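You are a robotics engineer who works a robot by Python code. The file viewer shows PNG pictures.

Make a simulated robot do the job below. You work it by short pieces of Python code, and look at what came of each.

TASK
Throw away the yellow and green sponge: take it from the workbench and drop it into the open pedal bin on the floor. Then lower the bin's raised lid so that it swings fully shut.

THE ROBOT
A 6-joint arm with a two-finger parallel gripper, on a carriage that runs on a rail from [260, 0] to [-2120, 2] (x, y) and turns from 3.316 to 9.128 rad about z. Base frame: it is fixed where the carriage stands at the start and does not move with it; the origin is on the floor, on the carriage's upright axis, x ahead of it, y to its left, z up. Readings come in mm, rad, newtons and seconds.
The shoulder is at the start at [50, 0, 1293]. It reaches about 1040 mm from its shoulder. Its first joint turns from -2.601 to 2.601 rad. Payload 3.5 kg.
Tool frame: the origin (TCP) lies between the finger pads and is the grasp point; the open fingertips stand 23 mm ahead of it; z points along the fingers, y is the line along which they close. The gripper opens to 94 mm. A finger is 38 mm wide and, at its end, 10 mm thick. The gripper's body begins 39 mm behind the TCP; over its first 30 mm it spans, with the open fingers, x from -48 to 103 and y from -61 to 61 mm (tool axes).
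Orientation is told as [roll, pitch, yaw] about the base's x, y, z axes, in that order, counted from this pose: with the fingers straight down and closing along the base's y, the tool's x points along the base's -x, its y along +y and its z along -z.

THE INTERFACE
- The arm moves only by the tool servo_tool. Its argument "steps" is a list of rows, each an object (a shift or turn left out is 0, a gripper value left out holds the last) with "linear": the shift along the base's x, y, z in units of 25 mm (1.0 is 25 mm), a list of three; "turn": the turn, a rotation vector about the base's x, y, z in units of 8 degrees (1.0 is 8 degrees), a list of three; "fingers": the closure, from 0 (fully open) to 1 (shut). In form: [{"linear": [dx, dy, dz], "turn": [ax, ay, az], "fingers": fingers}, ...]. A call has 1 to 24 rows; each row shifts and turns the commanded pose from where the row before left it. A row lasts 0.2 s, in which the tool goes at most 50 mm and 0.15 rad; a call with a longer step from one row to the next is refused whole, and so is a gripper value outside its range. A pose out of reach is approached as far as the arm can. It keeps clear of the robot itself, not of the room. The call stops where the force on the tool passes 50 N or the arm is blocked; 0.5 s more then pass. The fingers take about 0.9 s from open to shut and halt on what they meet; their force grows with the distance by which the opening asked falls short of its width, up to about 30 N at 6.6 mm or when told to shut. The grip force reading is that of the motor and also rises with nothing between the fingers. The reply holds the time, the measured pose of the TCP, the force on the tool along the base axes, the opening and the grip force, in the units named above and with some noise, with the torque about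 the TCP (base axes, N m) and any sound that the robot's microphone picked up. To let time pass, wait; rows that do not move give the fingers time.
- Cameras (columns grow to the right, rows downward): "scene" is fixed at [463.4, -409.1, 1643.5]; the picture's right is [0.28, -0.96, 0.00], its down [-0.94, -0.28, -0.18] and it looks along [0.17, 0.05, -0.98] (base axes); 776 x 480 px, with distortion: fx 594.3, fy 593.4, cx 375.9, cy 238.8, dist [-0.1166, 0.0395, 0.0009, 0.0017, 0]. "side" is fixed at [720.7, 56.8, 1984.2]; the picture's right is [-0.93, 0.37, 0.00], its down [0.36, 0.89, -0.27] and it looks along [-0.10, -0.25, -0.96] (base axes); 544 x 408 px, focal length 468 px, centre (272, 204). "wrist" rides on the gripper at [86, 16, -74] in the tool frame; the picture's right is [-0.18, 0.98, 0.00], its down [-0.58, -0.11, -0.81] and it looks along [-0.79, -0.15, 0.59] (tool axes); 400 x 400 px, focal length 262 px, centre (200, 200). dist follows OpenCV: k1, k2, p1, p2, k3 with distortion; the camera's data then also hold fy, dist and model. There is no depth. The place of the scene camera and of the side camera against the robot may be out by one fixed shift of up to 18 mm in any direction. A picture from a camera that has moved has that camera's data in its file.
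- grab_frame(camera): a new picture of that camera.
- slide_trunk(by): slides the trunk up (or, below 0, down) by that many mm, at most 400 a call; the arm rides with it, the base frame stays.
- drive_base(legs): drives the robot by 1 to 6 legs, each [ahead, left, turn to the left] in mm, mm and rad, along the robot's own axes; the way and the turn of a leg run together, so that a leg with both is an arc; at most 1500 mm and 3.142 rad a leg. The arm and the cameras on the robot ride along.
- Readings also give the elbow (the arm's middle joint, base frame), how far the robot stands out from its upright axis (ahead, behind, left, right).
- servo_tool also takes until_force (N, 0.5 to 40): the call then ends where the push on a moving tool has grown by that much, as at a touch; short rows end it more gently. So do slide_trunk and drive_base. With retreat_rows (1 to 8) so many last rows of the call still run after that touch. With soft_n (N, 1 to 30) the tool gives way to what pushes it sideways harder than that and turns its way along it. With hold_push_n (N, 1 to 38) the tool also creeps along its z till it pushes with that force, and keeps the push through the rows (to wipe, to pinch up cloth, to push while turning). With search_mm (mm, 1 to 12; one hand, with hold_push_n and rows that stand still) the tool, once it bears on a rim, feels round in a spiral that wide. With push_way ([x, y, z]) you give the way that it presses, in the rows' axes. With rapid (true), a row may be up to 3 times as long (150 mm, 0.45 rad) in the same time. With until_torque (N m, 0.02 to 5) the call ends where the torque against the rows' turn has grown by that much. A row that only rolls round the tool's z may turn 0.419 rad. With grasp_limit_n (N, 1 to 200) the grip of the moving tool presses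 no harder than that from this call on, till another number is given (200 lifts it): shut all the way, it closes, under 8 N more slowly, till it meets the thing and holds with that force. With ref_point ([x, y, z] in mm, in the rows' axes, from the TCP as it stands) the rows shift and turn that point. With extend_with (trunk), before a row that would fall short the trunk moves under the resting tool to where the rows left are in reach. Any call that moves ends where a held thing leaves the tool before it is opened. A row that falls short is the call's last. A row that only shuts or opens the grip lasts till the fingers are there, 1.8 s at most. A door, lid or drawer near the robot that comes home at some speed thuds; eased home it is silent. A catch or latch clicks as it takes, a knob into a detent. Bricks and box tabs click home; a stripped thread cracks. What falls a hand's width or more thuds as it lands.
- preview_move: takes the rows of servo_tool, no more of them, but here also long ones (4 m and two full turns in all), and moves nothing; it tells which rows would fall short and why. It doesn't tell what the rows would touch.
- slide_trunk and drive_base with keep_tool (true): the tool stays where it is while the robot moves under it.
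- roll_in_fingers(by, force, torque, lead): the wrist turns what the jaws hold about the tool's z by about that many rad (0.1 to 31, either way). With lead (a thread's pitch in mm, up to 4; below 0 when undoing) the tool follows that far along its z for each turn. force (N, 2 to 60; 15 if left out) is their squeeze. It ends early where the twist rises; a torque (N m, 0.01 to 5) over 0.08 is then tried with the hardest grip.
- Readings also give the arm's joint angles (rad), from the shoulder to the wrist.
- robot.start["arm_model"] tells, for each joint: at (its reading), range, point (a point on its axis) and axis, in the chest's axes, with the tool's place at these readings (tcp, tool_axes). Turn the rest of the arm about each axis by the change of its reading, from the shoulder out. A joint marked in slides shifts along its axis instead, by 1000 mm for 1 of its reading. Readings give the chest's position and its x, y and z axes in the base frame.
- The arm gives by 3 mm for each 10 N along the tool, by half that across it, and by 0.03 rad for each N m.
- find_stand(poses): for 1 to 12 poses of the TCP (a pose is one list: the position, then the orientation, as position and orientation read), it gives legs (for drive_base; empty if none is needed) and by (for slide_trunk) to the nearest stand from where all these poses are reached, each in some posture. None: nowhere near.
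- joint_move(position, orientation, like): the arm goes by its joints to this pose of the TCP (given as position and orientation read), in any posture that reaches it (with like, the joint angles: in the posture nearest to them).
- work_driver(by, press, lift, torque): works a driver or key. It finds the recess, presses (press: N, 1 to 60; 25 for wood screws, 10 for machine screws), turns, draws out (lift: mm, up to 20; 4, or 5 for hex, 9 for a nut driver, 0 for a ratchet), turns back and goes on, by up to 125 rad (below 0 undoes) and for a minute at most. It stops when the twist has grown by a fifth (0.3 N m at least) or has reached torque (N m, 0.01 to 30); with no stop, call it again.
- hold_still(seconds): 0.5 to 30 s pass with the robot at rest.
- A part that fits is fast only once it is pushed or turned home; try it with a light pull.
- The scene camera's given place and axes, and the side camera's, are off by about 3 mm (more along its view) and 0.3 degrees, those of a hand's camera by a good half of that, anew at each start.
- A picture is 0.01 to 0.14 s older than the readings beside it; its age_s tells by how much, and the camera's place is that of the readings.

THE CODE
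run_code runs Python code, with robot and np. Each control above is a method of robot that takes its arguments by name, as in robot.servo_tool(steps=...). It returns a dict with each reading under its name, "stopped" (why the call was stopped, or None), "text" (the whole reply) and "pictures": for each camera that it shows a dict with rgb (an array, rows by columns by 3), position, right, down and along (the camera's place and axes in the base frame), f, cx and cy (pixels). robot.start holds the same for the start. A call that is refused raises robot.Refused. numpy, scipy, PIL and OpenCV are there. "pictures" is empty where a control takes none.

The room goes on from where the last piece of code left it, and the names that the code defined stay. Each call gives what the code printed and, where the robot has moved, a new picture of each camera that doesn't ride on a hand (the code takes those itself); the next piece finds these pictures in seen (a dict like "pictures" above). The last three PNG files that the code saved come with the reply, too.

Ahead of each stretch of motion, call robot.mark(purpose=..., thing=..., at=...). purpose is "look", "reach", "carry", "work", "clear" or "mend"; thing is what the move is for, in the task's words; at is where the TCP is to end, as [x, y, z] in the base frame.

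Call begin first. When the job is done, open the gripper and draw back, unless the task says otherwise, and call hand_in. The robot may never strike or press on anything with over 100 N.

Request:
begin()

```text
The code runs in /workdir/runs/start0.
time: 0.0
position: [601.0, -178.3, 1121.0]
orientation: [-0.001, 0.0, 0.0]
wrist_force: [-0.9, 0.8, 0.1]
ft_torque: [-0.01, -0.03, 0.01]
width: 94.1
gripper_force: 0.2
joint angles: [0.314, 0.0, 0.089, 0.089, 0.0, -1.571, -0.314]
elbow: [504.3, -146.4, 1293.1]
trunk travel left (down, up): [-818.0, 152.0]
robot x, y, heading: [-0.9, 0.5, 0.0]
stands out: [648.0, 2330.0, 236.0, 240.0]
chest position: [1.0, -0.7, 1293.6]
chest axes: [[1.0, 0.0, 0.0], [0.0, 1.0, 0.0], [0.0, 0.0, 1.0]]
at 0 s; pictures: scene, side
```

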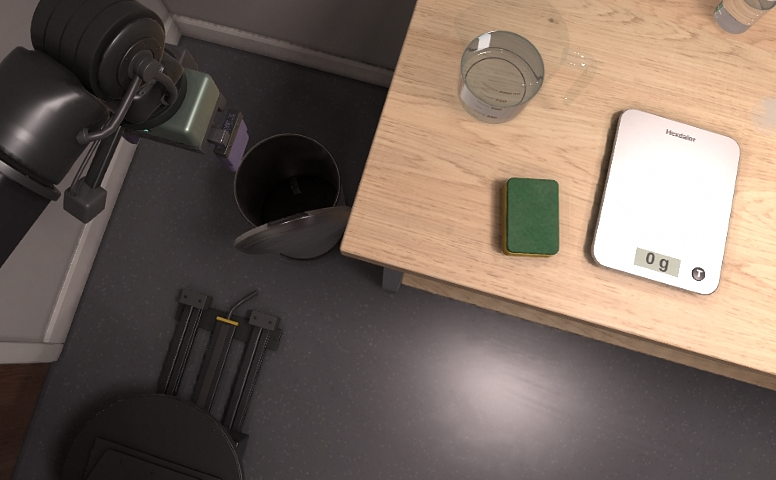

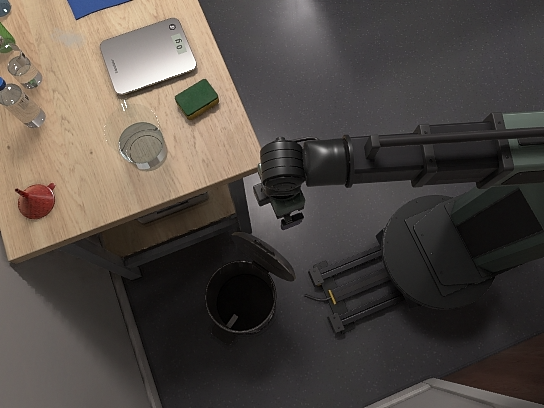

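```python
import json, cv2
from PIL import Image
s=robot.start
for k,v in s.items():
    if k=='pictures':
        for c,p in v.items():
            print(c,{kk:(vv if kk!='rgb' else vv.shape) for kk,vv in p.items()})
    else: print(k,':',v)
w=robot.grab_frame(camera='wrist')
print(w.keys())
p=w['pictures']['wrist']
print({kk:(vv if kk!='rgb' else vv.shape) for kk,vv in p.items()})
Image.fromarray(p['rgb']).resize((800,800),Image.LANCZOS).save('w0.png')
Image.fromarray(s['pictures']['scene']['rgb']).resize((1552,960),Image.LANCZOS).save('sc0.png')
Image.fromarray(s['pictures']['side']['rgb']).resize((1632,1224),Image.LANCZOS).save('si0.png')
```

```text
stopped : None
text : time: 0.0
position: [601.0, -178.3, 1121.0]
orientation: [-0.001, 0.0, 0.0]
wrist_force: [-0.9, 0.8, 0.1]
ft_torque: [-0.01, -0.03, 0.01]
width: 94.1
gripper_force: 0.2
joint angles: [0.314, 0.0, 0.089, 0.089, 0.0, -1.571, -0.314]
elbow: [504.3, -146.4, 1293.1]
trunk travel left (down, up): [-818.0, 152.0]
robot x, y, heading: [-0.9, 0.5, 0.0]
stands out: [648.0, 2330.0, 236.0, 240.0]
chest position: [1.0, -0.7, 1293.6]
chest axes: [[1.0, 0.0, 0.0], [0.0, 1.0, 0.0], [0.0, 0.0, 1.0]]
time : 0.0
position : [601.0, -178.3, 1121.0]
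orientation : [-0.001, 0.0, 0.0]
wrist_force : [-0.9, 0.8, 0.1]
ft_torque : [-0.01, -0.03, 0.01]
width : 94.1
gripper_force : 0.2
joint angles : [0.314, 0.0, 0.089, 0.089, 0.0, -1.571, -0.314]
elbow : [504.3, -146.4, 1293.1]
trunk travel left (down, up) : [-818.0, 152.0]
robot x, y, heading : [-0.9, 0.5, 0.0]
stands out : [648.0, 2330.0, 236.0, 240.0]
chest position : [1.0, -0.7, 1293.6]
chest axes : [[1.0, 0.0, 0.0], [0.0, 1.0, 0.0], [0.0, 0.0, 1.0]]
scene {'position': array([ 463.4, -409.1, 1643.5]), 'right': array([ 0.2811, -0.9597,  0.    ]), 'down': array([-0.9436, -0.2764, -0.1821]), 'along': array([ 0.1748,  0.0512, -0.9833]), 'f': 594.3, 'cx': 375.9, 'cy': 238.8, 'fy': 593.4, 'dist': array([-0.1166,  0.0395,  0.0009,  0.0017,  0.    ]), 'model': 'radial', 'age_s': 0.114, 'rgb': (480, 776, 3)}
wrist {'position': array([ 514.2, -161.4, 1197.2]), 'right': array([0.185 , 0.9827, 0.0011]), 'down': array([ 0.5807, -0.1103,  0.8066]), 'along': array([ 0.7928, -0.1485, -0.5911]), 'f': 262.2, 'cx': 200.0, 'cy': 200.0, 'age_s': 0.041, 'rgb': (400, 400, 3)}
side {'position': array([ 720.7,   56.8, 1984.2]), 'right': array([-0.9273,  0.3742,  0.    ]), 'down': array([ 0.3599,  0.8917, -0.2745]), 'along': array([-0.1027, -0.2545, -0.9616]), 'f': 468.0, 'cx': 272.0, 'cy': 204.0, 'age_s': 0.088, 'rgb': (408, 544, 3)}
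arm_model : {'at': [0.31416, 0.0, 0.08936, 0.08936, 0.0, -1.5708, -0.31416], 'range': [[-2.56563, 2.56563], [0.0, 0.0], [0.0, 0.24435], [0.0, 0.24435], [-2.86234, 2.86234], [-2.00713, 2.00713], [-3.00197, 3.00197]], 'point': [[50.0, 0.0, -110.0], [50.0, 0.0, 0.0], [401.3, -114.1, 0.0], [505.2, -147.9, 0.0], [505.2, -147.9, 0.0], [600.3, -178.8, 0.0], [600.3, -178.8, -65.0]], 'axis': [[0.0, 0.0, -1.0], [0.0, 0.0, 0.0], [0.9511, -0.309, 0.0], [0.9511, -0.309, 0.0], [0.9511, -0.309, 0.0], [-0.309, -0.9511, 0.0], [0.0, 0.0, -1.0]], 'slides': [False, False, True, True, False, False, False], 'tcp': [600.3, -178.8, -172.0], 'tool_axes': [[-1.0, 0.0001, 0.0], [0.0001, 1.0, 0.0], [0.0, 0.0, -1.0]]}
dict_keys(['stopped', 'text', 'taken', 'pictures'])
{'position': array([ 514.2, -161.4, 1197.2]), 'right': array([0.185 , 0.9827, 0.0011]), 'down': array([ 0.5807, -0.1103,  0.8066]), 'along': array([ 0.7928, -0.1485, -0.5911]), 'f': 262.2, 'cx': 200.0, 'cy': 200.0, 'age_s': 0.041, 'rgb': (400, 400, 3)}
at 0 s; pictures: w0.png, sc0.png, si0.png
```

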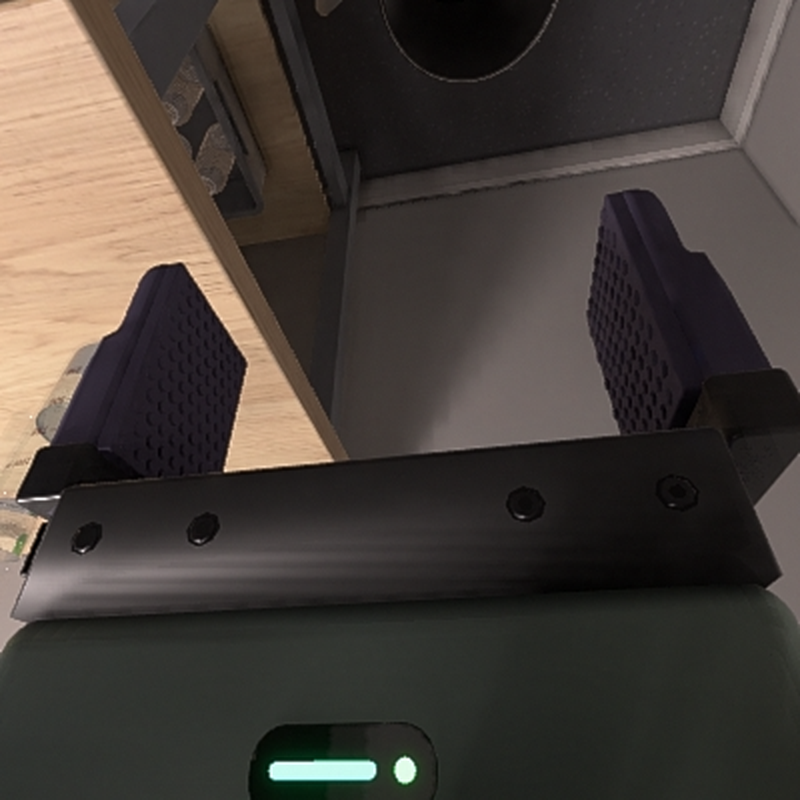

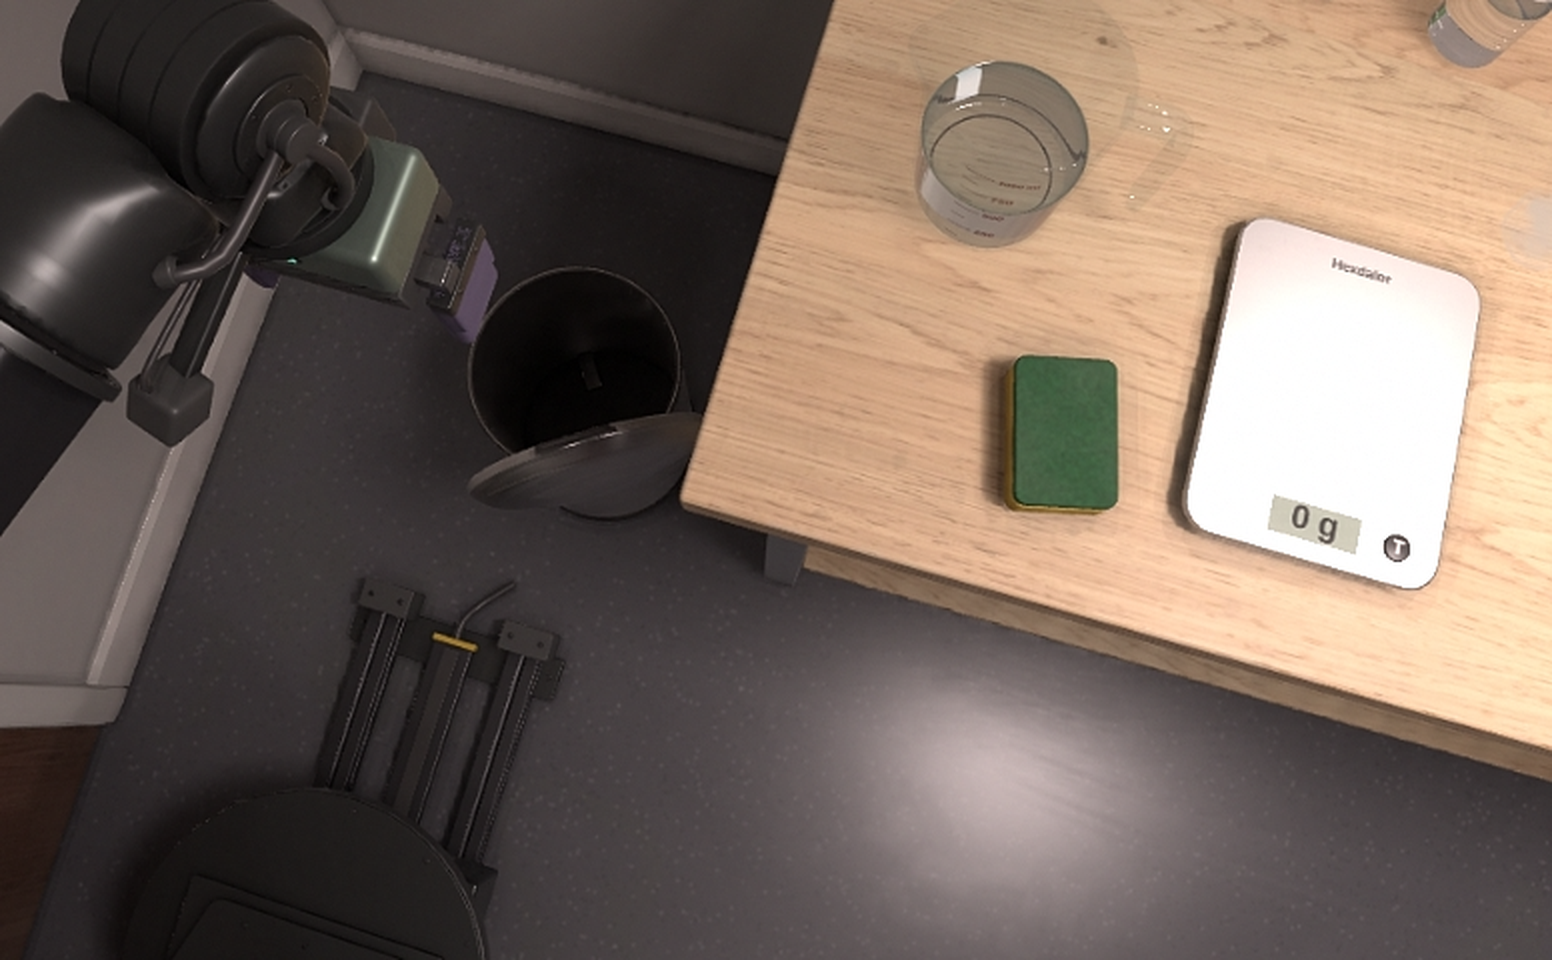

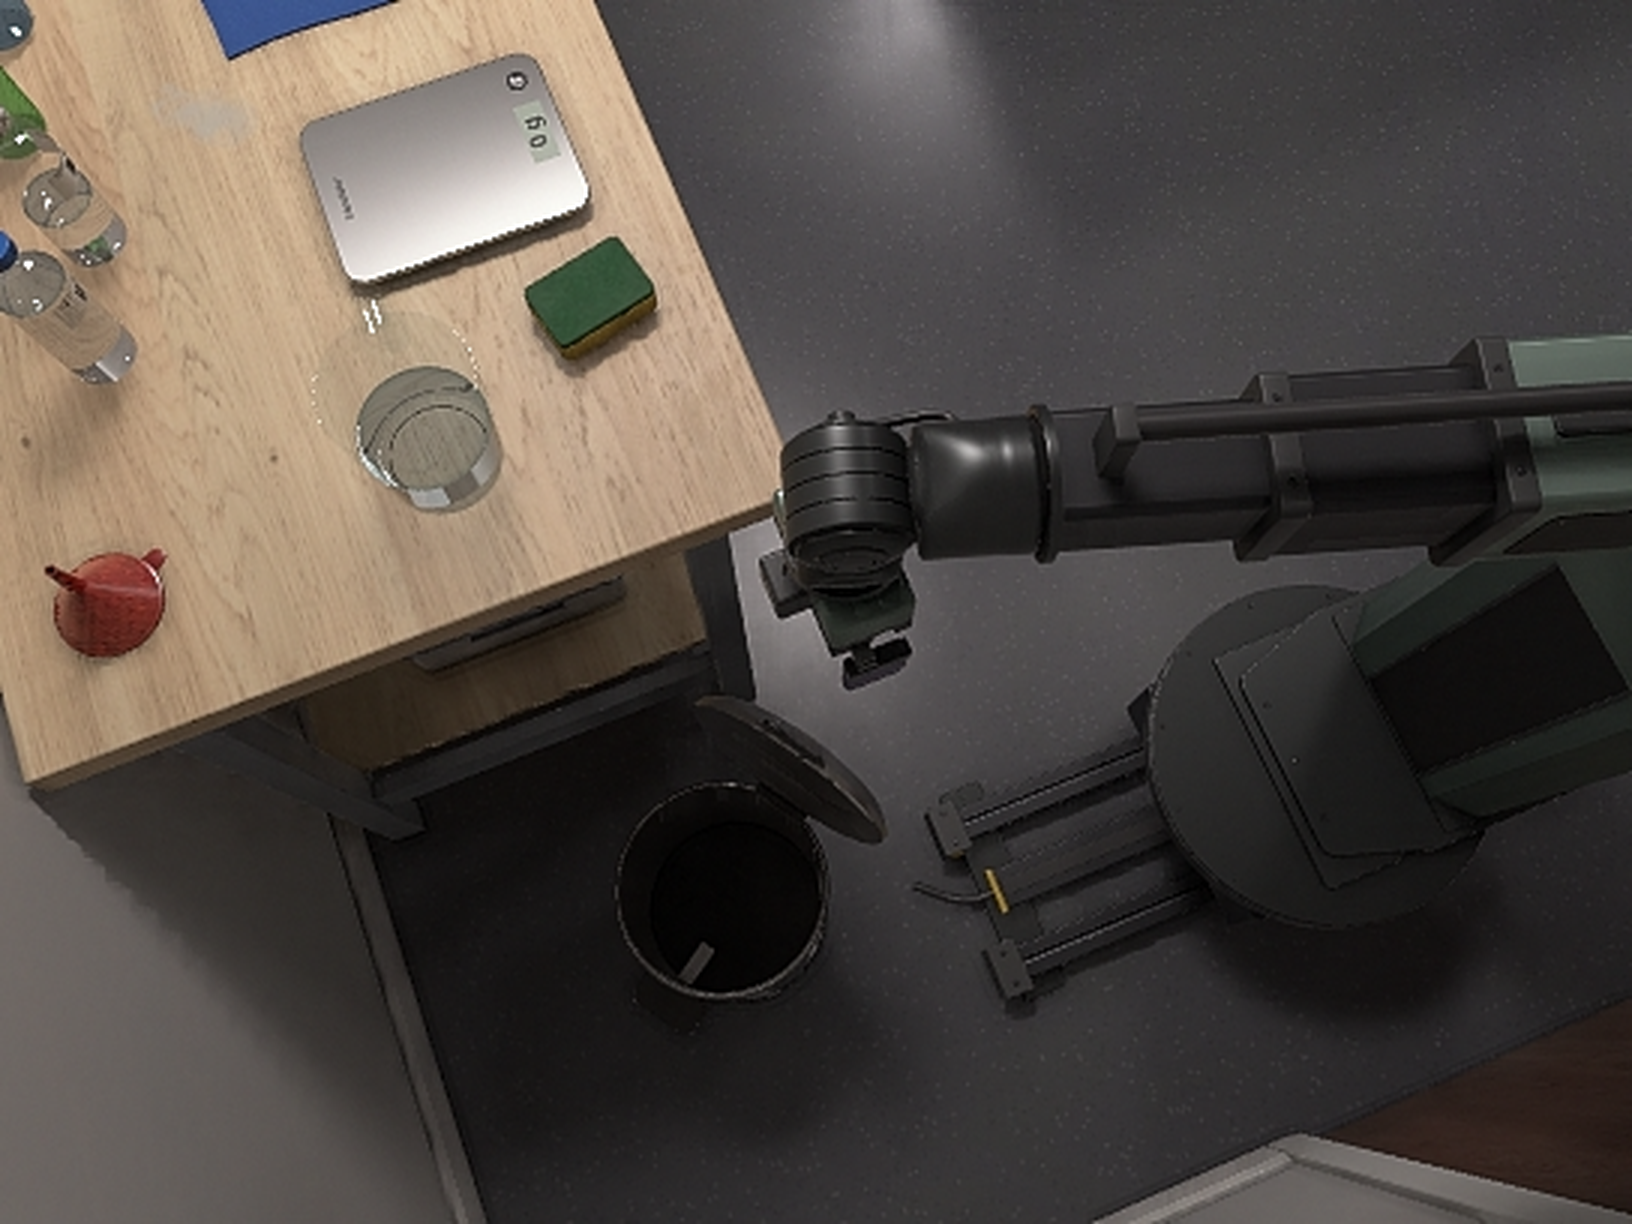

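```python
def K_of(p):
    return np.array([[p['f'],0,p['cx']],[0,p.get('fy',p['f']),p['cy']],[0,0,1.]])
def R_of(p):
    return np.array([p['right'],p['down'],p['along']],float)
def ray(p,u,v):
    d=np.array(p.get('dist',np.zeros(5)),float)
    x=cv2.undistortPointsIter(np.array([[[u,v]]],float),K_of(p),d,None,None,(3,100,1e-9))[0,0]
    r=R_of(p).T@np.array([x[0],x[1],1.])
    return np.array(p['position'],float), r/np.linalg.norm(r)
def proj(p,X):
    X=np.atleast_2d(np.array(X,float))
    Xc=(X-np.array(p['position']))@R_of(p).T
    d=np.array(p.get('dist',np.zeros(5)),float)
    return cv2.projectPoints(Xc,np.zeros(3),np.zeros(3),K_of(p),d)[0][:,0]
def onz(p,u,v,z):
    o,r=ray(p,u,v); return o+r*(z-o[2])/r[2]
def tri(*obs):
    A=np.zeros((3,3));b=np.zeros(3);rs=[]
    for p,u,v in obs:
        o,r=ray(p,u,v);M=np.eye(3)-np.outer(r,r);A+=M;b+=M@o;rs.append((o,M))
    X=np.linalg.solve(A,b)
    return X.round(1),[round(float(np.linalg.norm(M@(X-o))),1) for o,M in rs]
def crop(p,x0,y0,x1,y1,k,name,gamma=1.0,pts=None,grid=10):
    im=p['rgb'][y0:y1,x0:x1].astype(float)/255
    im=(im**gamma*255).clip(0,255).astype(np.uint8)
    im=cv2.resize(im,None,fx=k,fy=k,interpolation=cv2.INTER_CUBIC)
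    if grid:
        for x in range((x0//grid+1)*grid,x1,grid):
            X=int((x-x0+.5)*k); cv2.line(im,(X,0),(X,8),(255,255,0),1); cv2.putText(im,str(x),(X-12,20),0,0.38,(255,255,0),1)
        for y in range((y0//grid+1)*grid,y1,grid):
            Y=int((y-y0+.5)*k); cv2.line(im,(0,Y),(8,Y),(255,255,0),1); cv2.putText(im,str(y),(10,Y+4),0,0.38,(255,255,0),1)
    if pts is not None:
        for (u,v) in pts:
            cv2.circle(im,(int((u-x0+.5)*k),int((v-y0+.5)*k)),2,(255,0,0),-1)
    Image.fromarray(im).save(name)
SC=s['pictures']['scene'];SI=s['pictures']['side'];W0=p
def avg(cam,n=8):
    ps=[robot.grab_frame(camera=cam)['pictures'][cam] for _ in range(n)]
    q=dict(ps[-1]); q['rgb']=np.mean([x['rgb'] for x in ps],0).round().astype(np.uint8); return q
SC=avg('scene');SI=avg('side');W0=avg('wrist')
crop(SC,220,120,370,275,7,'a.png',0.55)
crop(SI,190,220,310,350,8,'b.png',0.5)
crop(W0,130,0,330,120,5,'c.png',0.55)
```

```text
at 0 s; pictures: a.png, b.png, c.png
```

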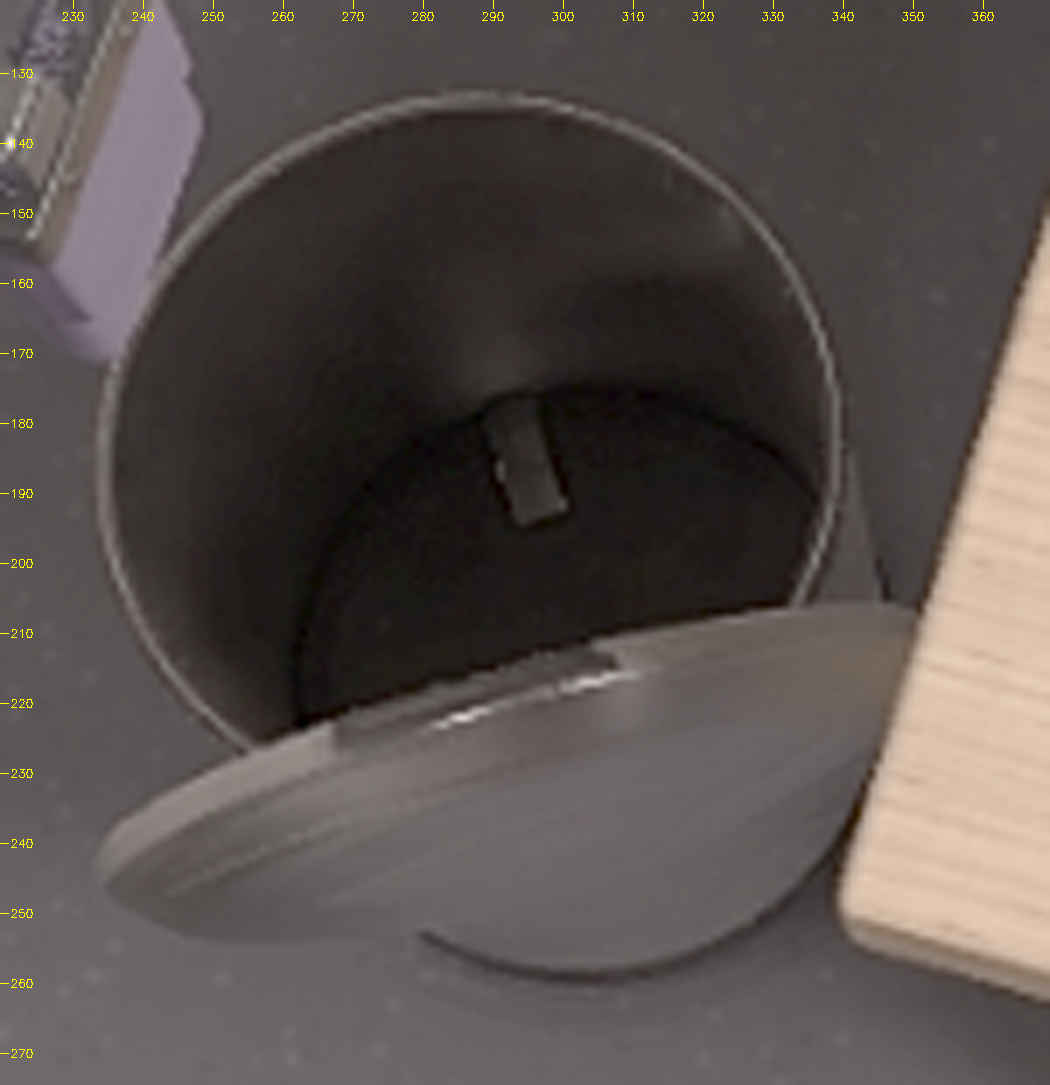

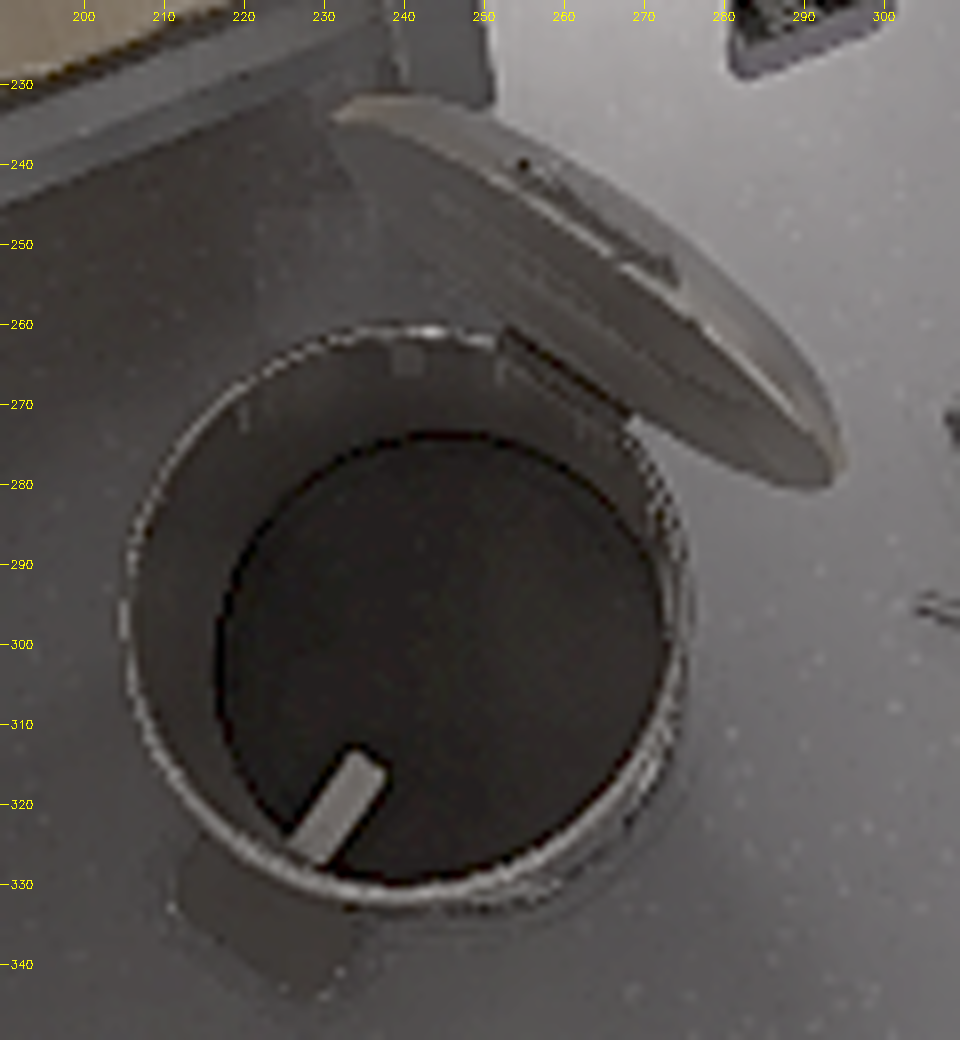

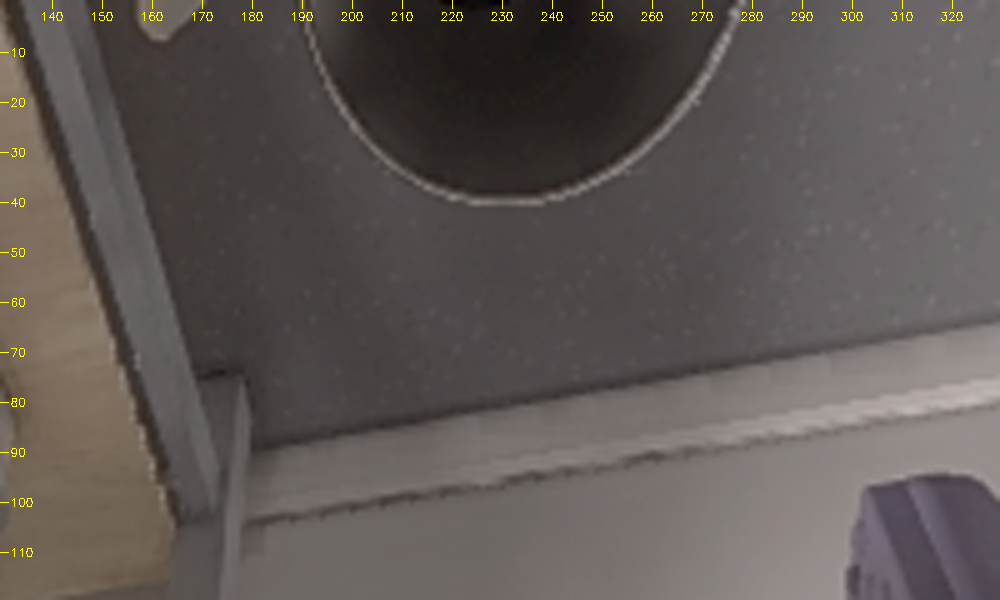

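```python
crop(SC,485,165,575,270,10,'a.png',0.8)
crop(SI,165,70,230,130,15,'b.png',0.7)
crop(SI,235,120,345,240,9,'c.png',0.55)
```

```text
at 0 s; pictures: a.png, b.png, c.png
```

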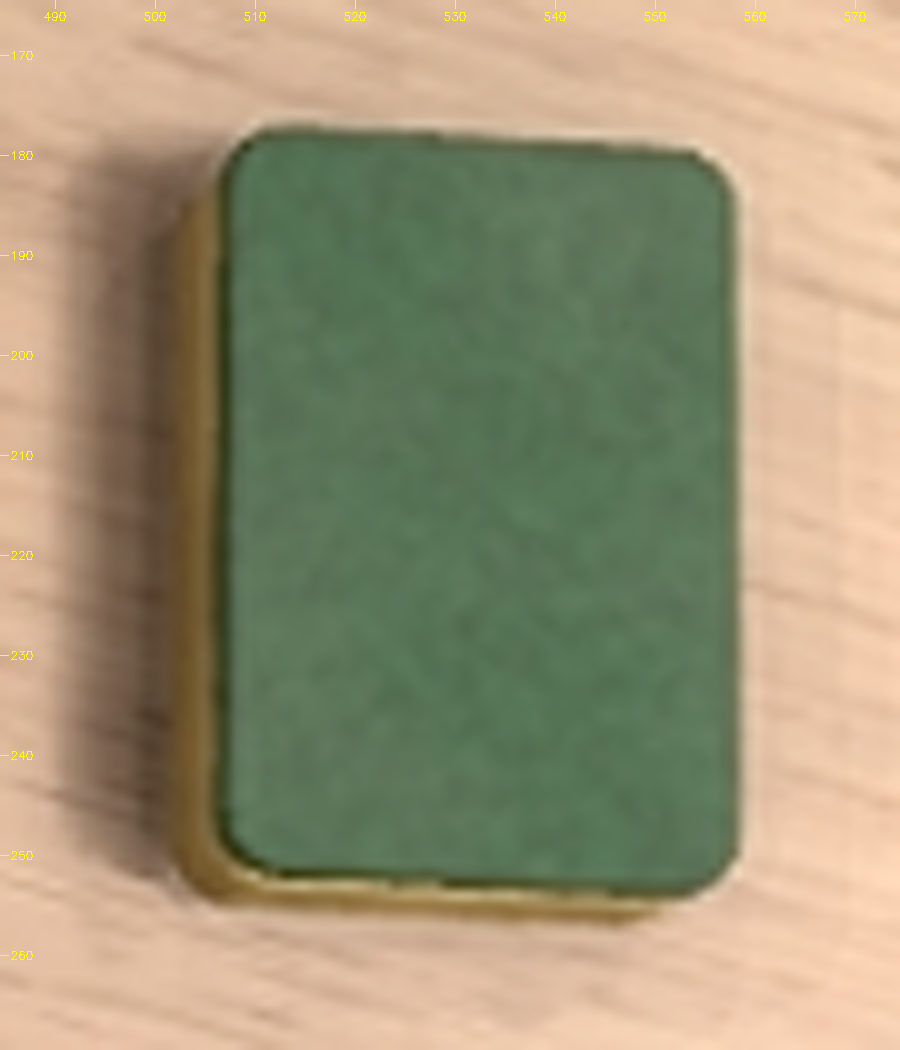

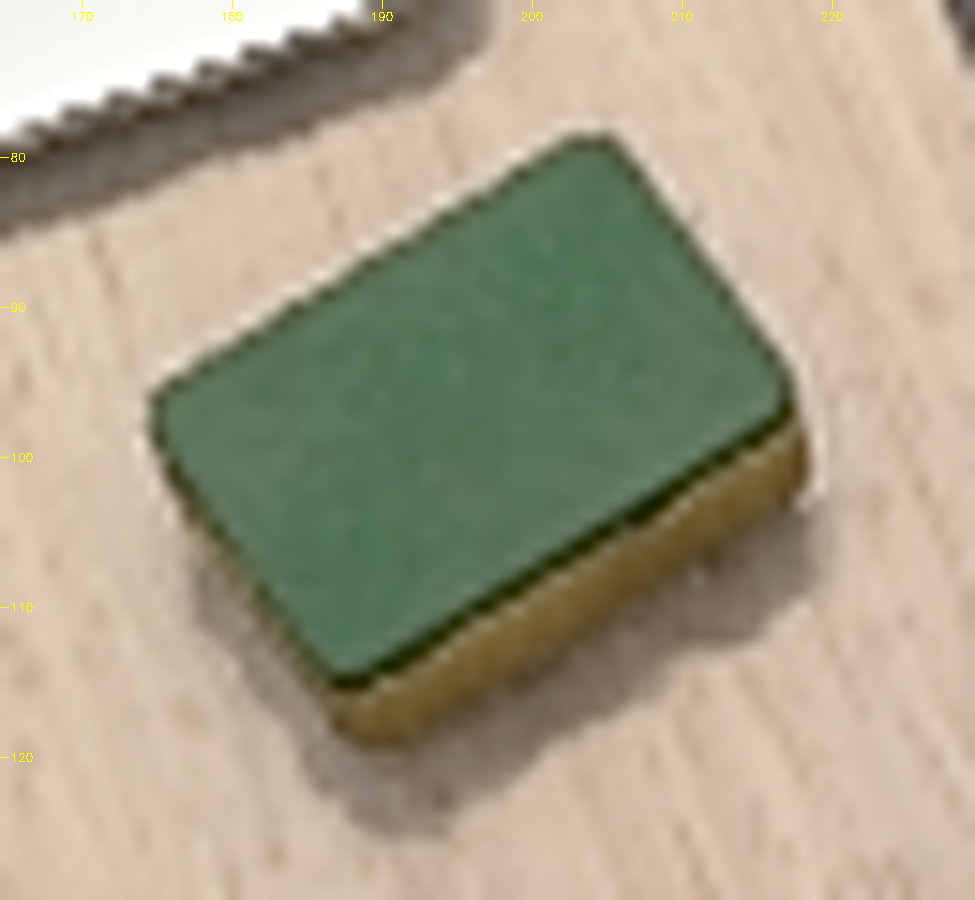

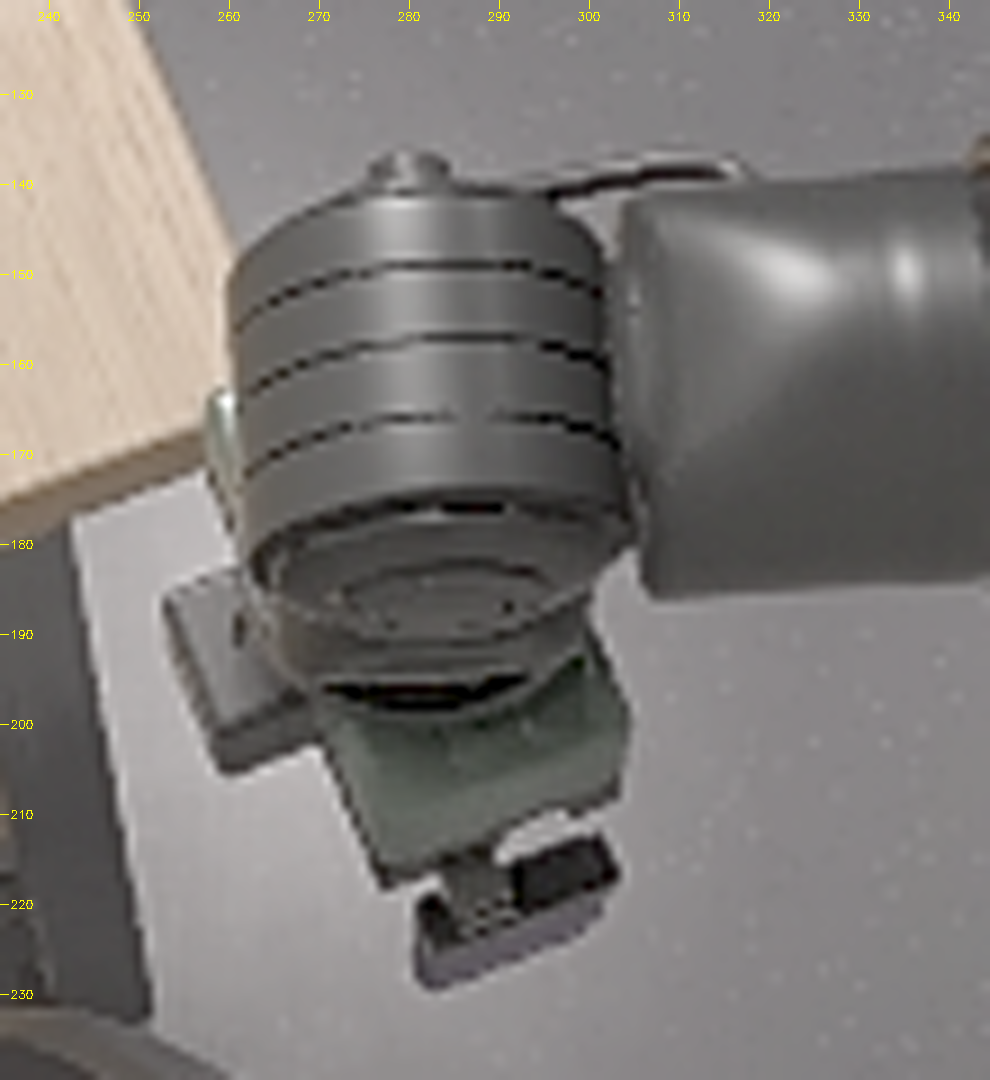

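```python
cs=[((507.3,177),(187,115.8)),((558.3,180),(173.3,96.5)),((558.8,255),(204.3,77.2)),((507,251.8),(218.3,96))]
P=[]
for a,b in cs:
    X,e=tri((SC,*a),(SI,*b));P.append(X);print(X,e)
P=np.array(P);print(P.mean(0),np.linalg.norm(P[0]-P[1]),np.linalg.norm(P[1]-P[2]))
d=(P[0]+P[1]-P[2]-P[3]);print('yaw',np.degrees(np.arctan2(d[1],d[0])))
# pedal-rod end inside bin
print('rod',tri((SC,297.5,193.5),(SI,235.7,314.7)))
# rim circle
from scipy.optimize import least_squares
def px(x0,y0,k,L): return [(x0+X/k-.5,y0+Y/k-.5) for X,Y in L]
rimSC=px(220,120,7,[(480,98),(300,147),(180,250),(106,440),(130,590),(240,745),(620,122),(750,215),(820,340),(835,450),(800,595)])
rimSI=px(190,220,8,[(420,332),(300,352),(200,425),(140,530),(124,620),(160,760),(250,850),(400,895),(540,862),(640,770),(678,640),(665,500)])
rimW=px(130,0,5,[(305,20),(350,120),(420,183),(505,203),(600,183),(680,115),(738,15)])
def fitrim(sets):
    def res(x):
        r=[]
        for p,L in sets:
            for u,v in L:
                X=onz(p,u,v,x[2]); r.append(np.hypot(X[0]-x[0],X[1]-x[1])-x[3])
        return r
    o=least_squares(res,[700,-100,300,110]);return o.x.round(1),np.round(o.fun,1)
print(fitrim([(SC,rimSC),(SI,rimSI)]))
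print(fitrim([(SC,rimSC),(SI,rimSI),(W0,rimW)]))
print(fitrim([(SC,rimSC),(W0,rimW)]))
# project gripper fingertips
tcp=np.array(s['position'])
tips=[tcp+[sx*19,sy*47,-23] for sx in(-1,1) for sy in (-1,1)]+[tcp+[sx*19,sy*57,-23] for sx in(-1,1) for sy in (-1,1)]
print(proj(SC,tips),proj(SI,tips),proj(W0,tips))
crop(SC,100,30,270,190,6,'a.png',0.6,pts=proj(SC,tips))
crop(SI,235,120,345,240,9,'b.png',0.55,pts=proj(SI,tips))
crop(W0,0,60,400,300,3,'c.png',0.6,pts=proj(W0,tips),grid=20)
```

```text
[ 715.9 -510.3  927.4] [3.3, 3.3]
[ 730.6 -573.7  927.1] [3.1, 3.1]
[ 638.8 -597.5  923.6] [4.2, 4.2]
[ 624.2 -533.6  924.9] [4.0, 4.0]
[ 677.375 -553.775  925.75 ] 65.08256294891902 94.89957850275212
yaw 14.39566689247681
rod (array([819.3, -78.8,  23.7]), [6.0, 6.0])
(array([ 766.1, -111.8,  342.1,  120.1]), array([-4.2, -2.6, -0.3,  2.9,  4. ,  7.4, -4.6, -5.6, -5.1, -4. , -1.6,
        0.2,  3.4,  4.6,  5.3,  6.2,  5.6,  2. , -0.8, -1.3, -2.1, -6.4,
       -3. ]))
(array([ 765.9, -111.9,  336.5,  120.3]), array([-2.1, -0.3,  1.7,  4. ,  4.3,  6.7, -2.9, -4.8, -5.2, -4.7, -3. ,
        0.7,  4.1,  5.4,  6.1,  6.9,  6.1,  2.2, -0.9, -1.7, -2.6, -6.8,
       -3.2,  2.3, -0.6, -2.1, -3.9, -1.8, -2.7, -1.4]))
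(array([ 757.1, -113.2,  355.2,  118.7]), array([ 1.2,  0.4,  0.1, -0.1, -0.9,  1.4,  1.7,  0.5, -0.3, -0.7, -0.8,
        1.1, -0.2, -0.5, -1.6,  0.5, -1. , -0.9]))
[[227.37020626 173.10279177]
 [138.91775639 148.18283016]
 [240.17886718 137.19077744]
 [152.48514531 113.30049831]
 [237.05256589 175.83881167]
 [129.79874653 145.62101353]
 [249.76871375 139.82361291]
 [143.43515209 110.85306156]] [[283.50020574 174.96611686]
 [301.80621544 217.11167604]
 [265.8976024  181.69533857]
 [283.81952546 224.198396  ]
 [281.60754912 170.60869146]
 [303.81019804 221.725405  ]
 [264.04487991 177.30148139]
 [285.78169953 228.85182504]] [[ 91.65763704 127.72588451]
 [302.07504426  93.18690047]
 [125.25684646 180.11394479]
 [293.15126533 158.41000466]
 [ 72.07519468 130.94024625]
 [327.7080001   88.97937665]
 [109.19290947 182.1905518 ]
 [313.03233512 155.8399517 ]]
at 0 s; pictures: a.png, b.png, c.png
```

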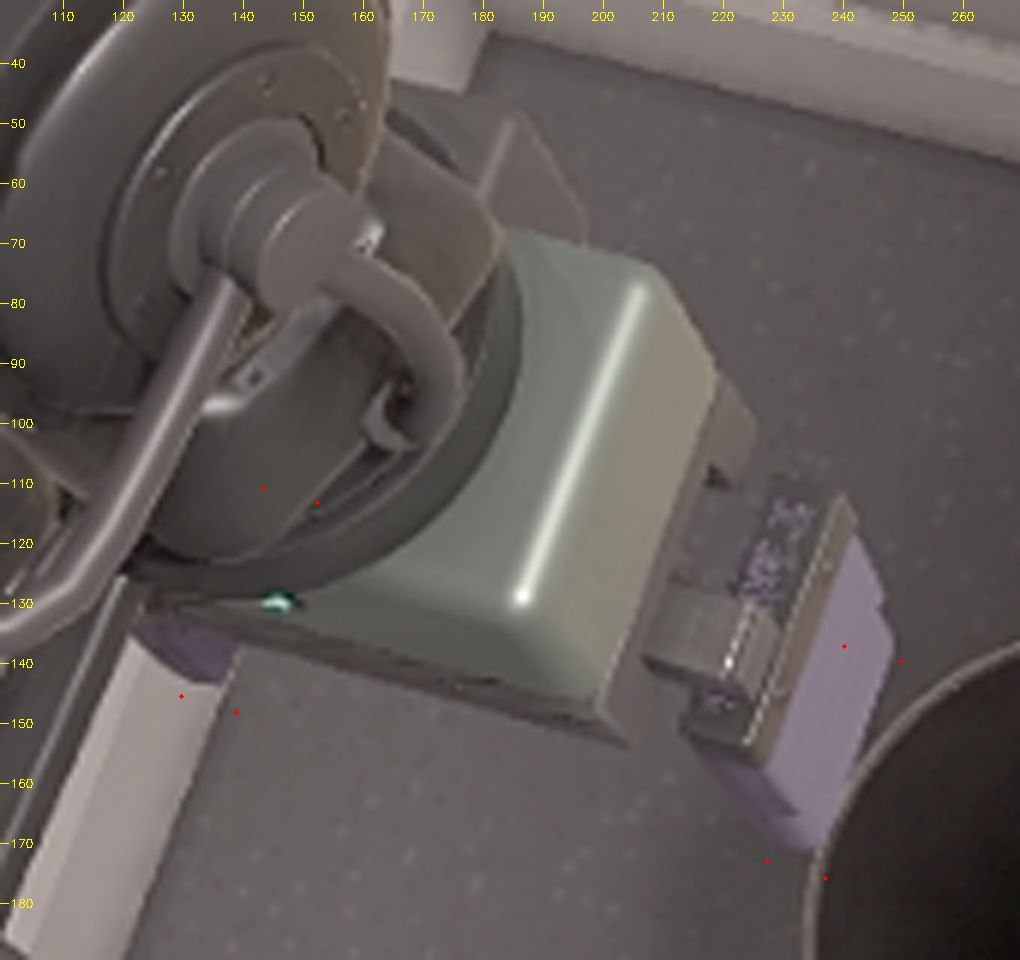

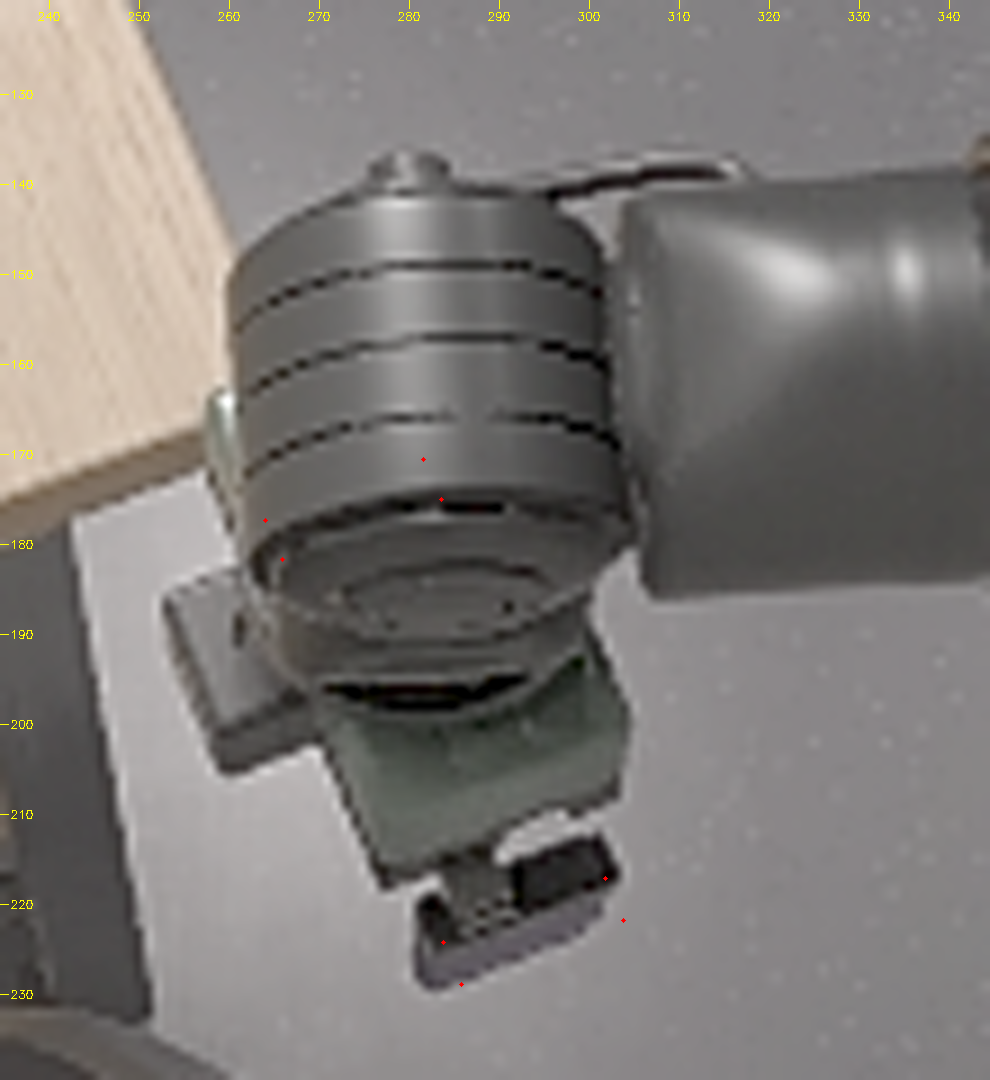

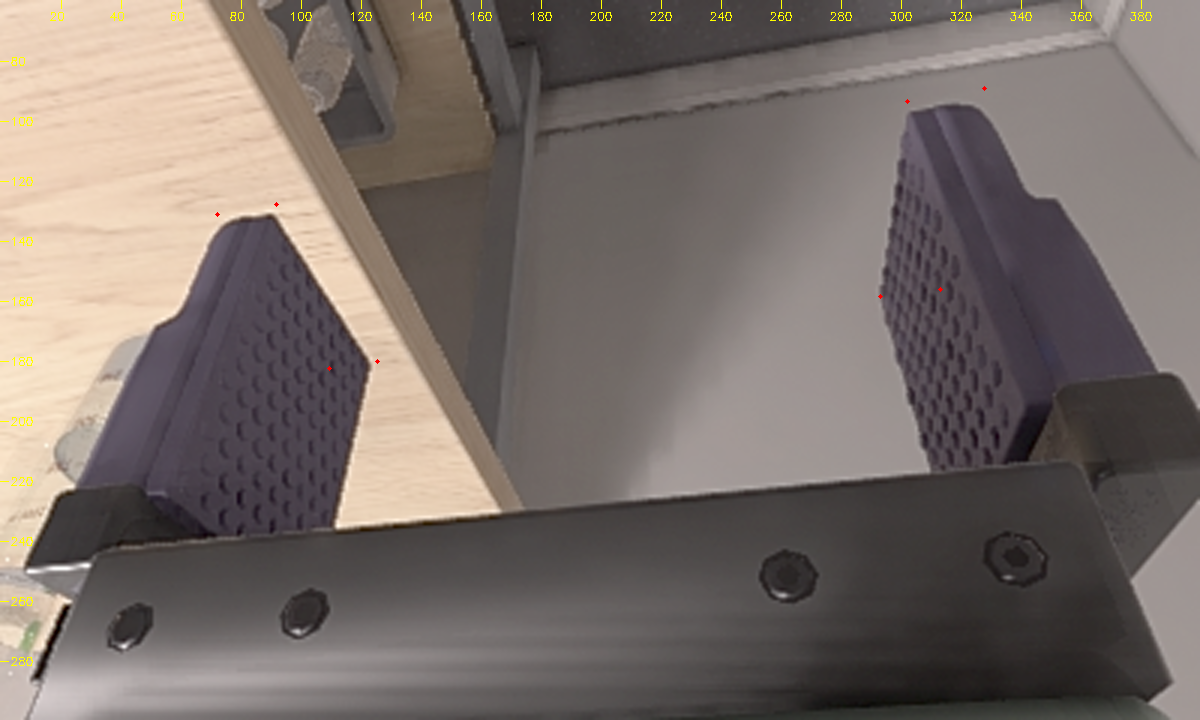

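```python
print(robot.preview_move(steps=[{"linear":[76/25,-375/25,-100/25],"turn":[0,0,14.4/8]},{"linear":[0,0,-98/25]},{"linear":[0,0,100/25]},{"linear":[60/25,440/25,0],"turn":[0,0,-70/8]},{"linear":[0,0,-540/25]},{"linear":[100/25,60/25,-80/25]}])['text'])
crop(SC,430,0,620,140,6,'a.png',1.3)
crop(SI,90,85,180,180,10,'b.png',1.2)
crop(SC,325,215,425,300,10,'c.png',0.7)
```

```text
would fall short: row 1, 2, 3, 4, 5, 6 (row 1: the arm can't take that pose from this posture; short by 389.0 mm and 0.262 rad; no clear posture reaches the last pose from here; with extend_with the robot looks for a place from which the rows are in reach)
at 0 s; pictures: scene, side, a.png, b.png, c.png
```

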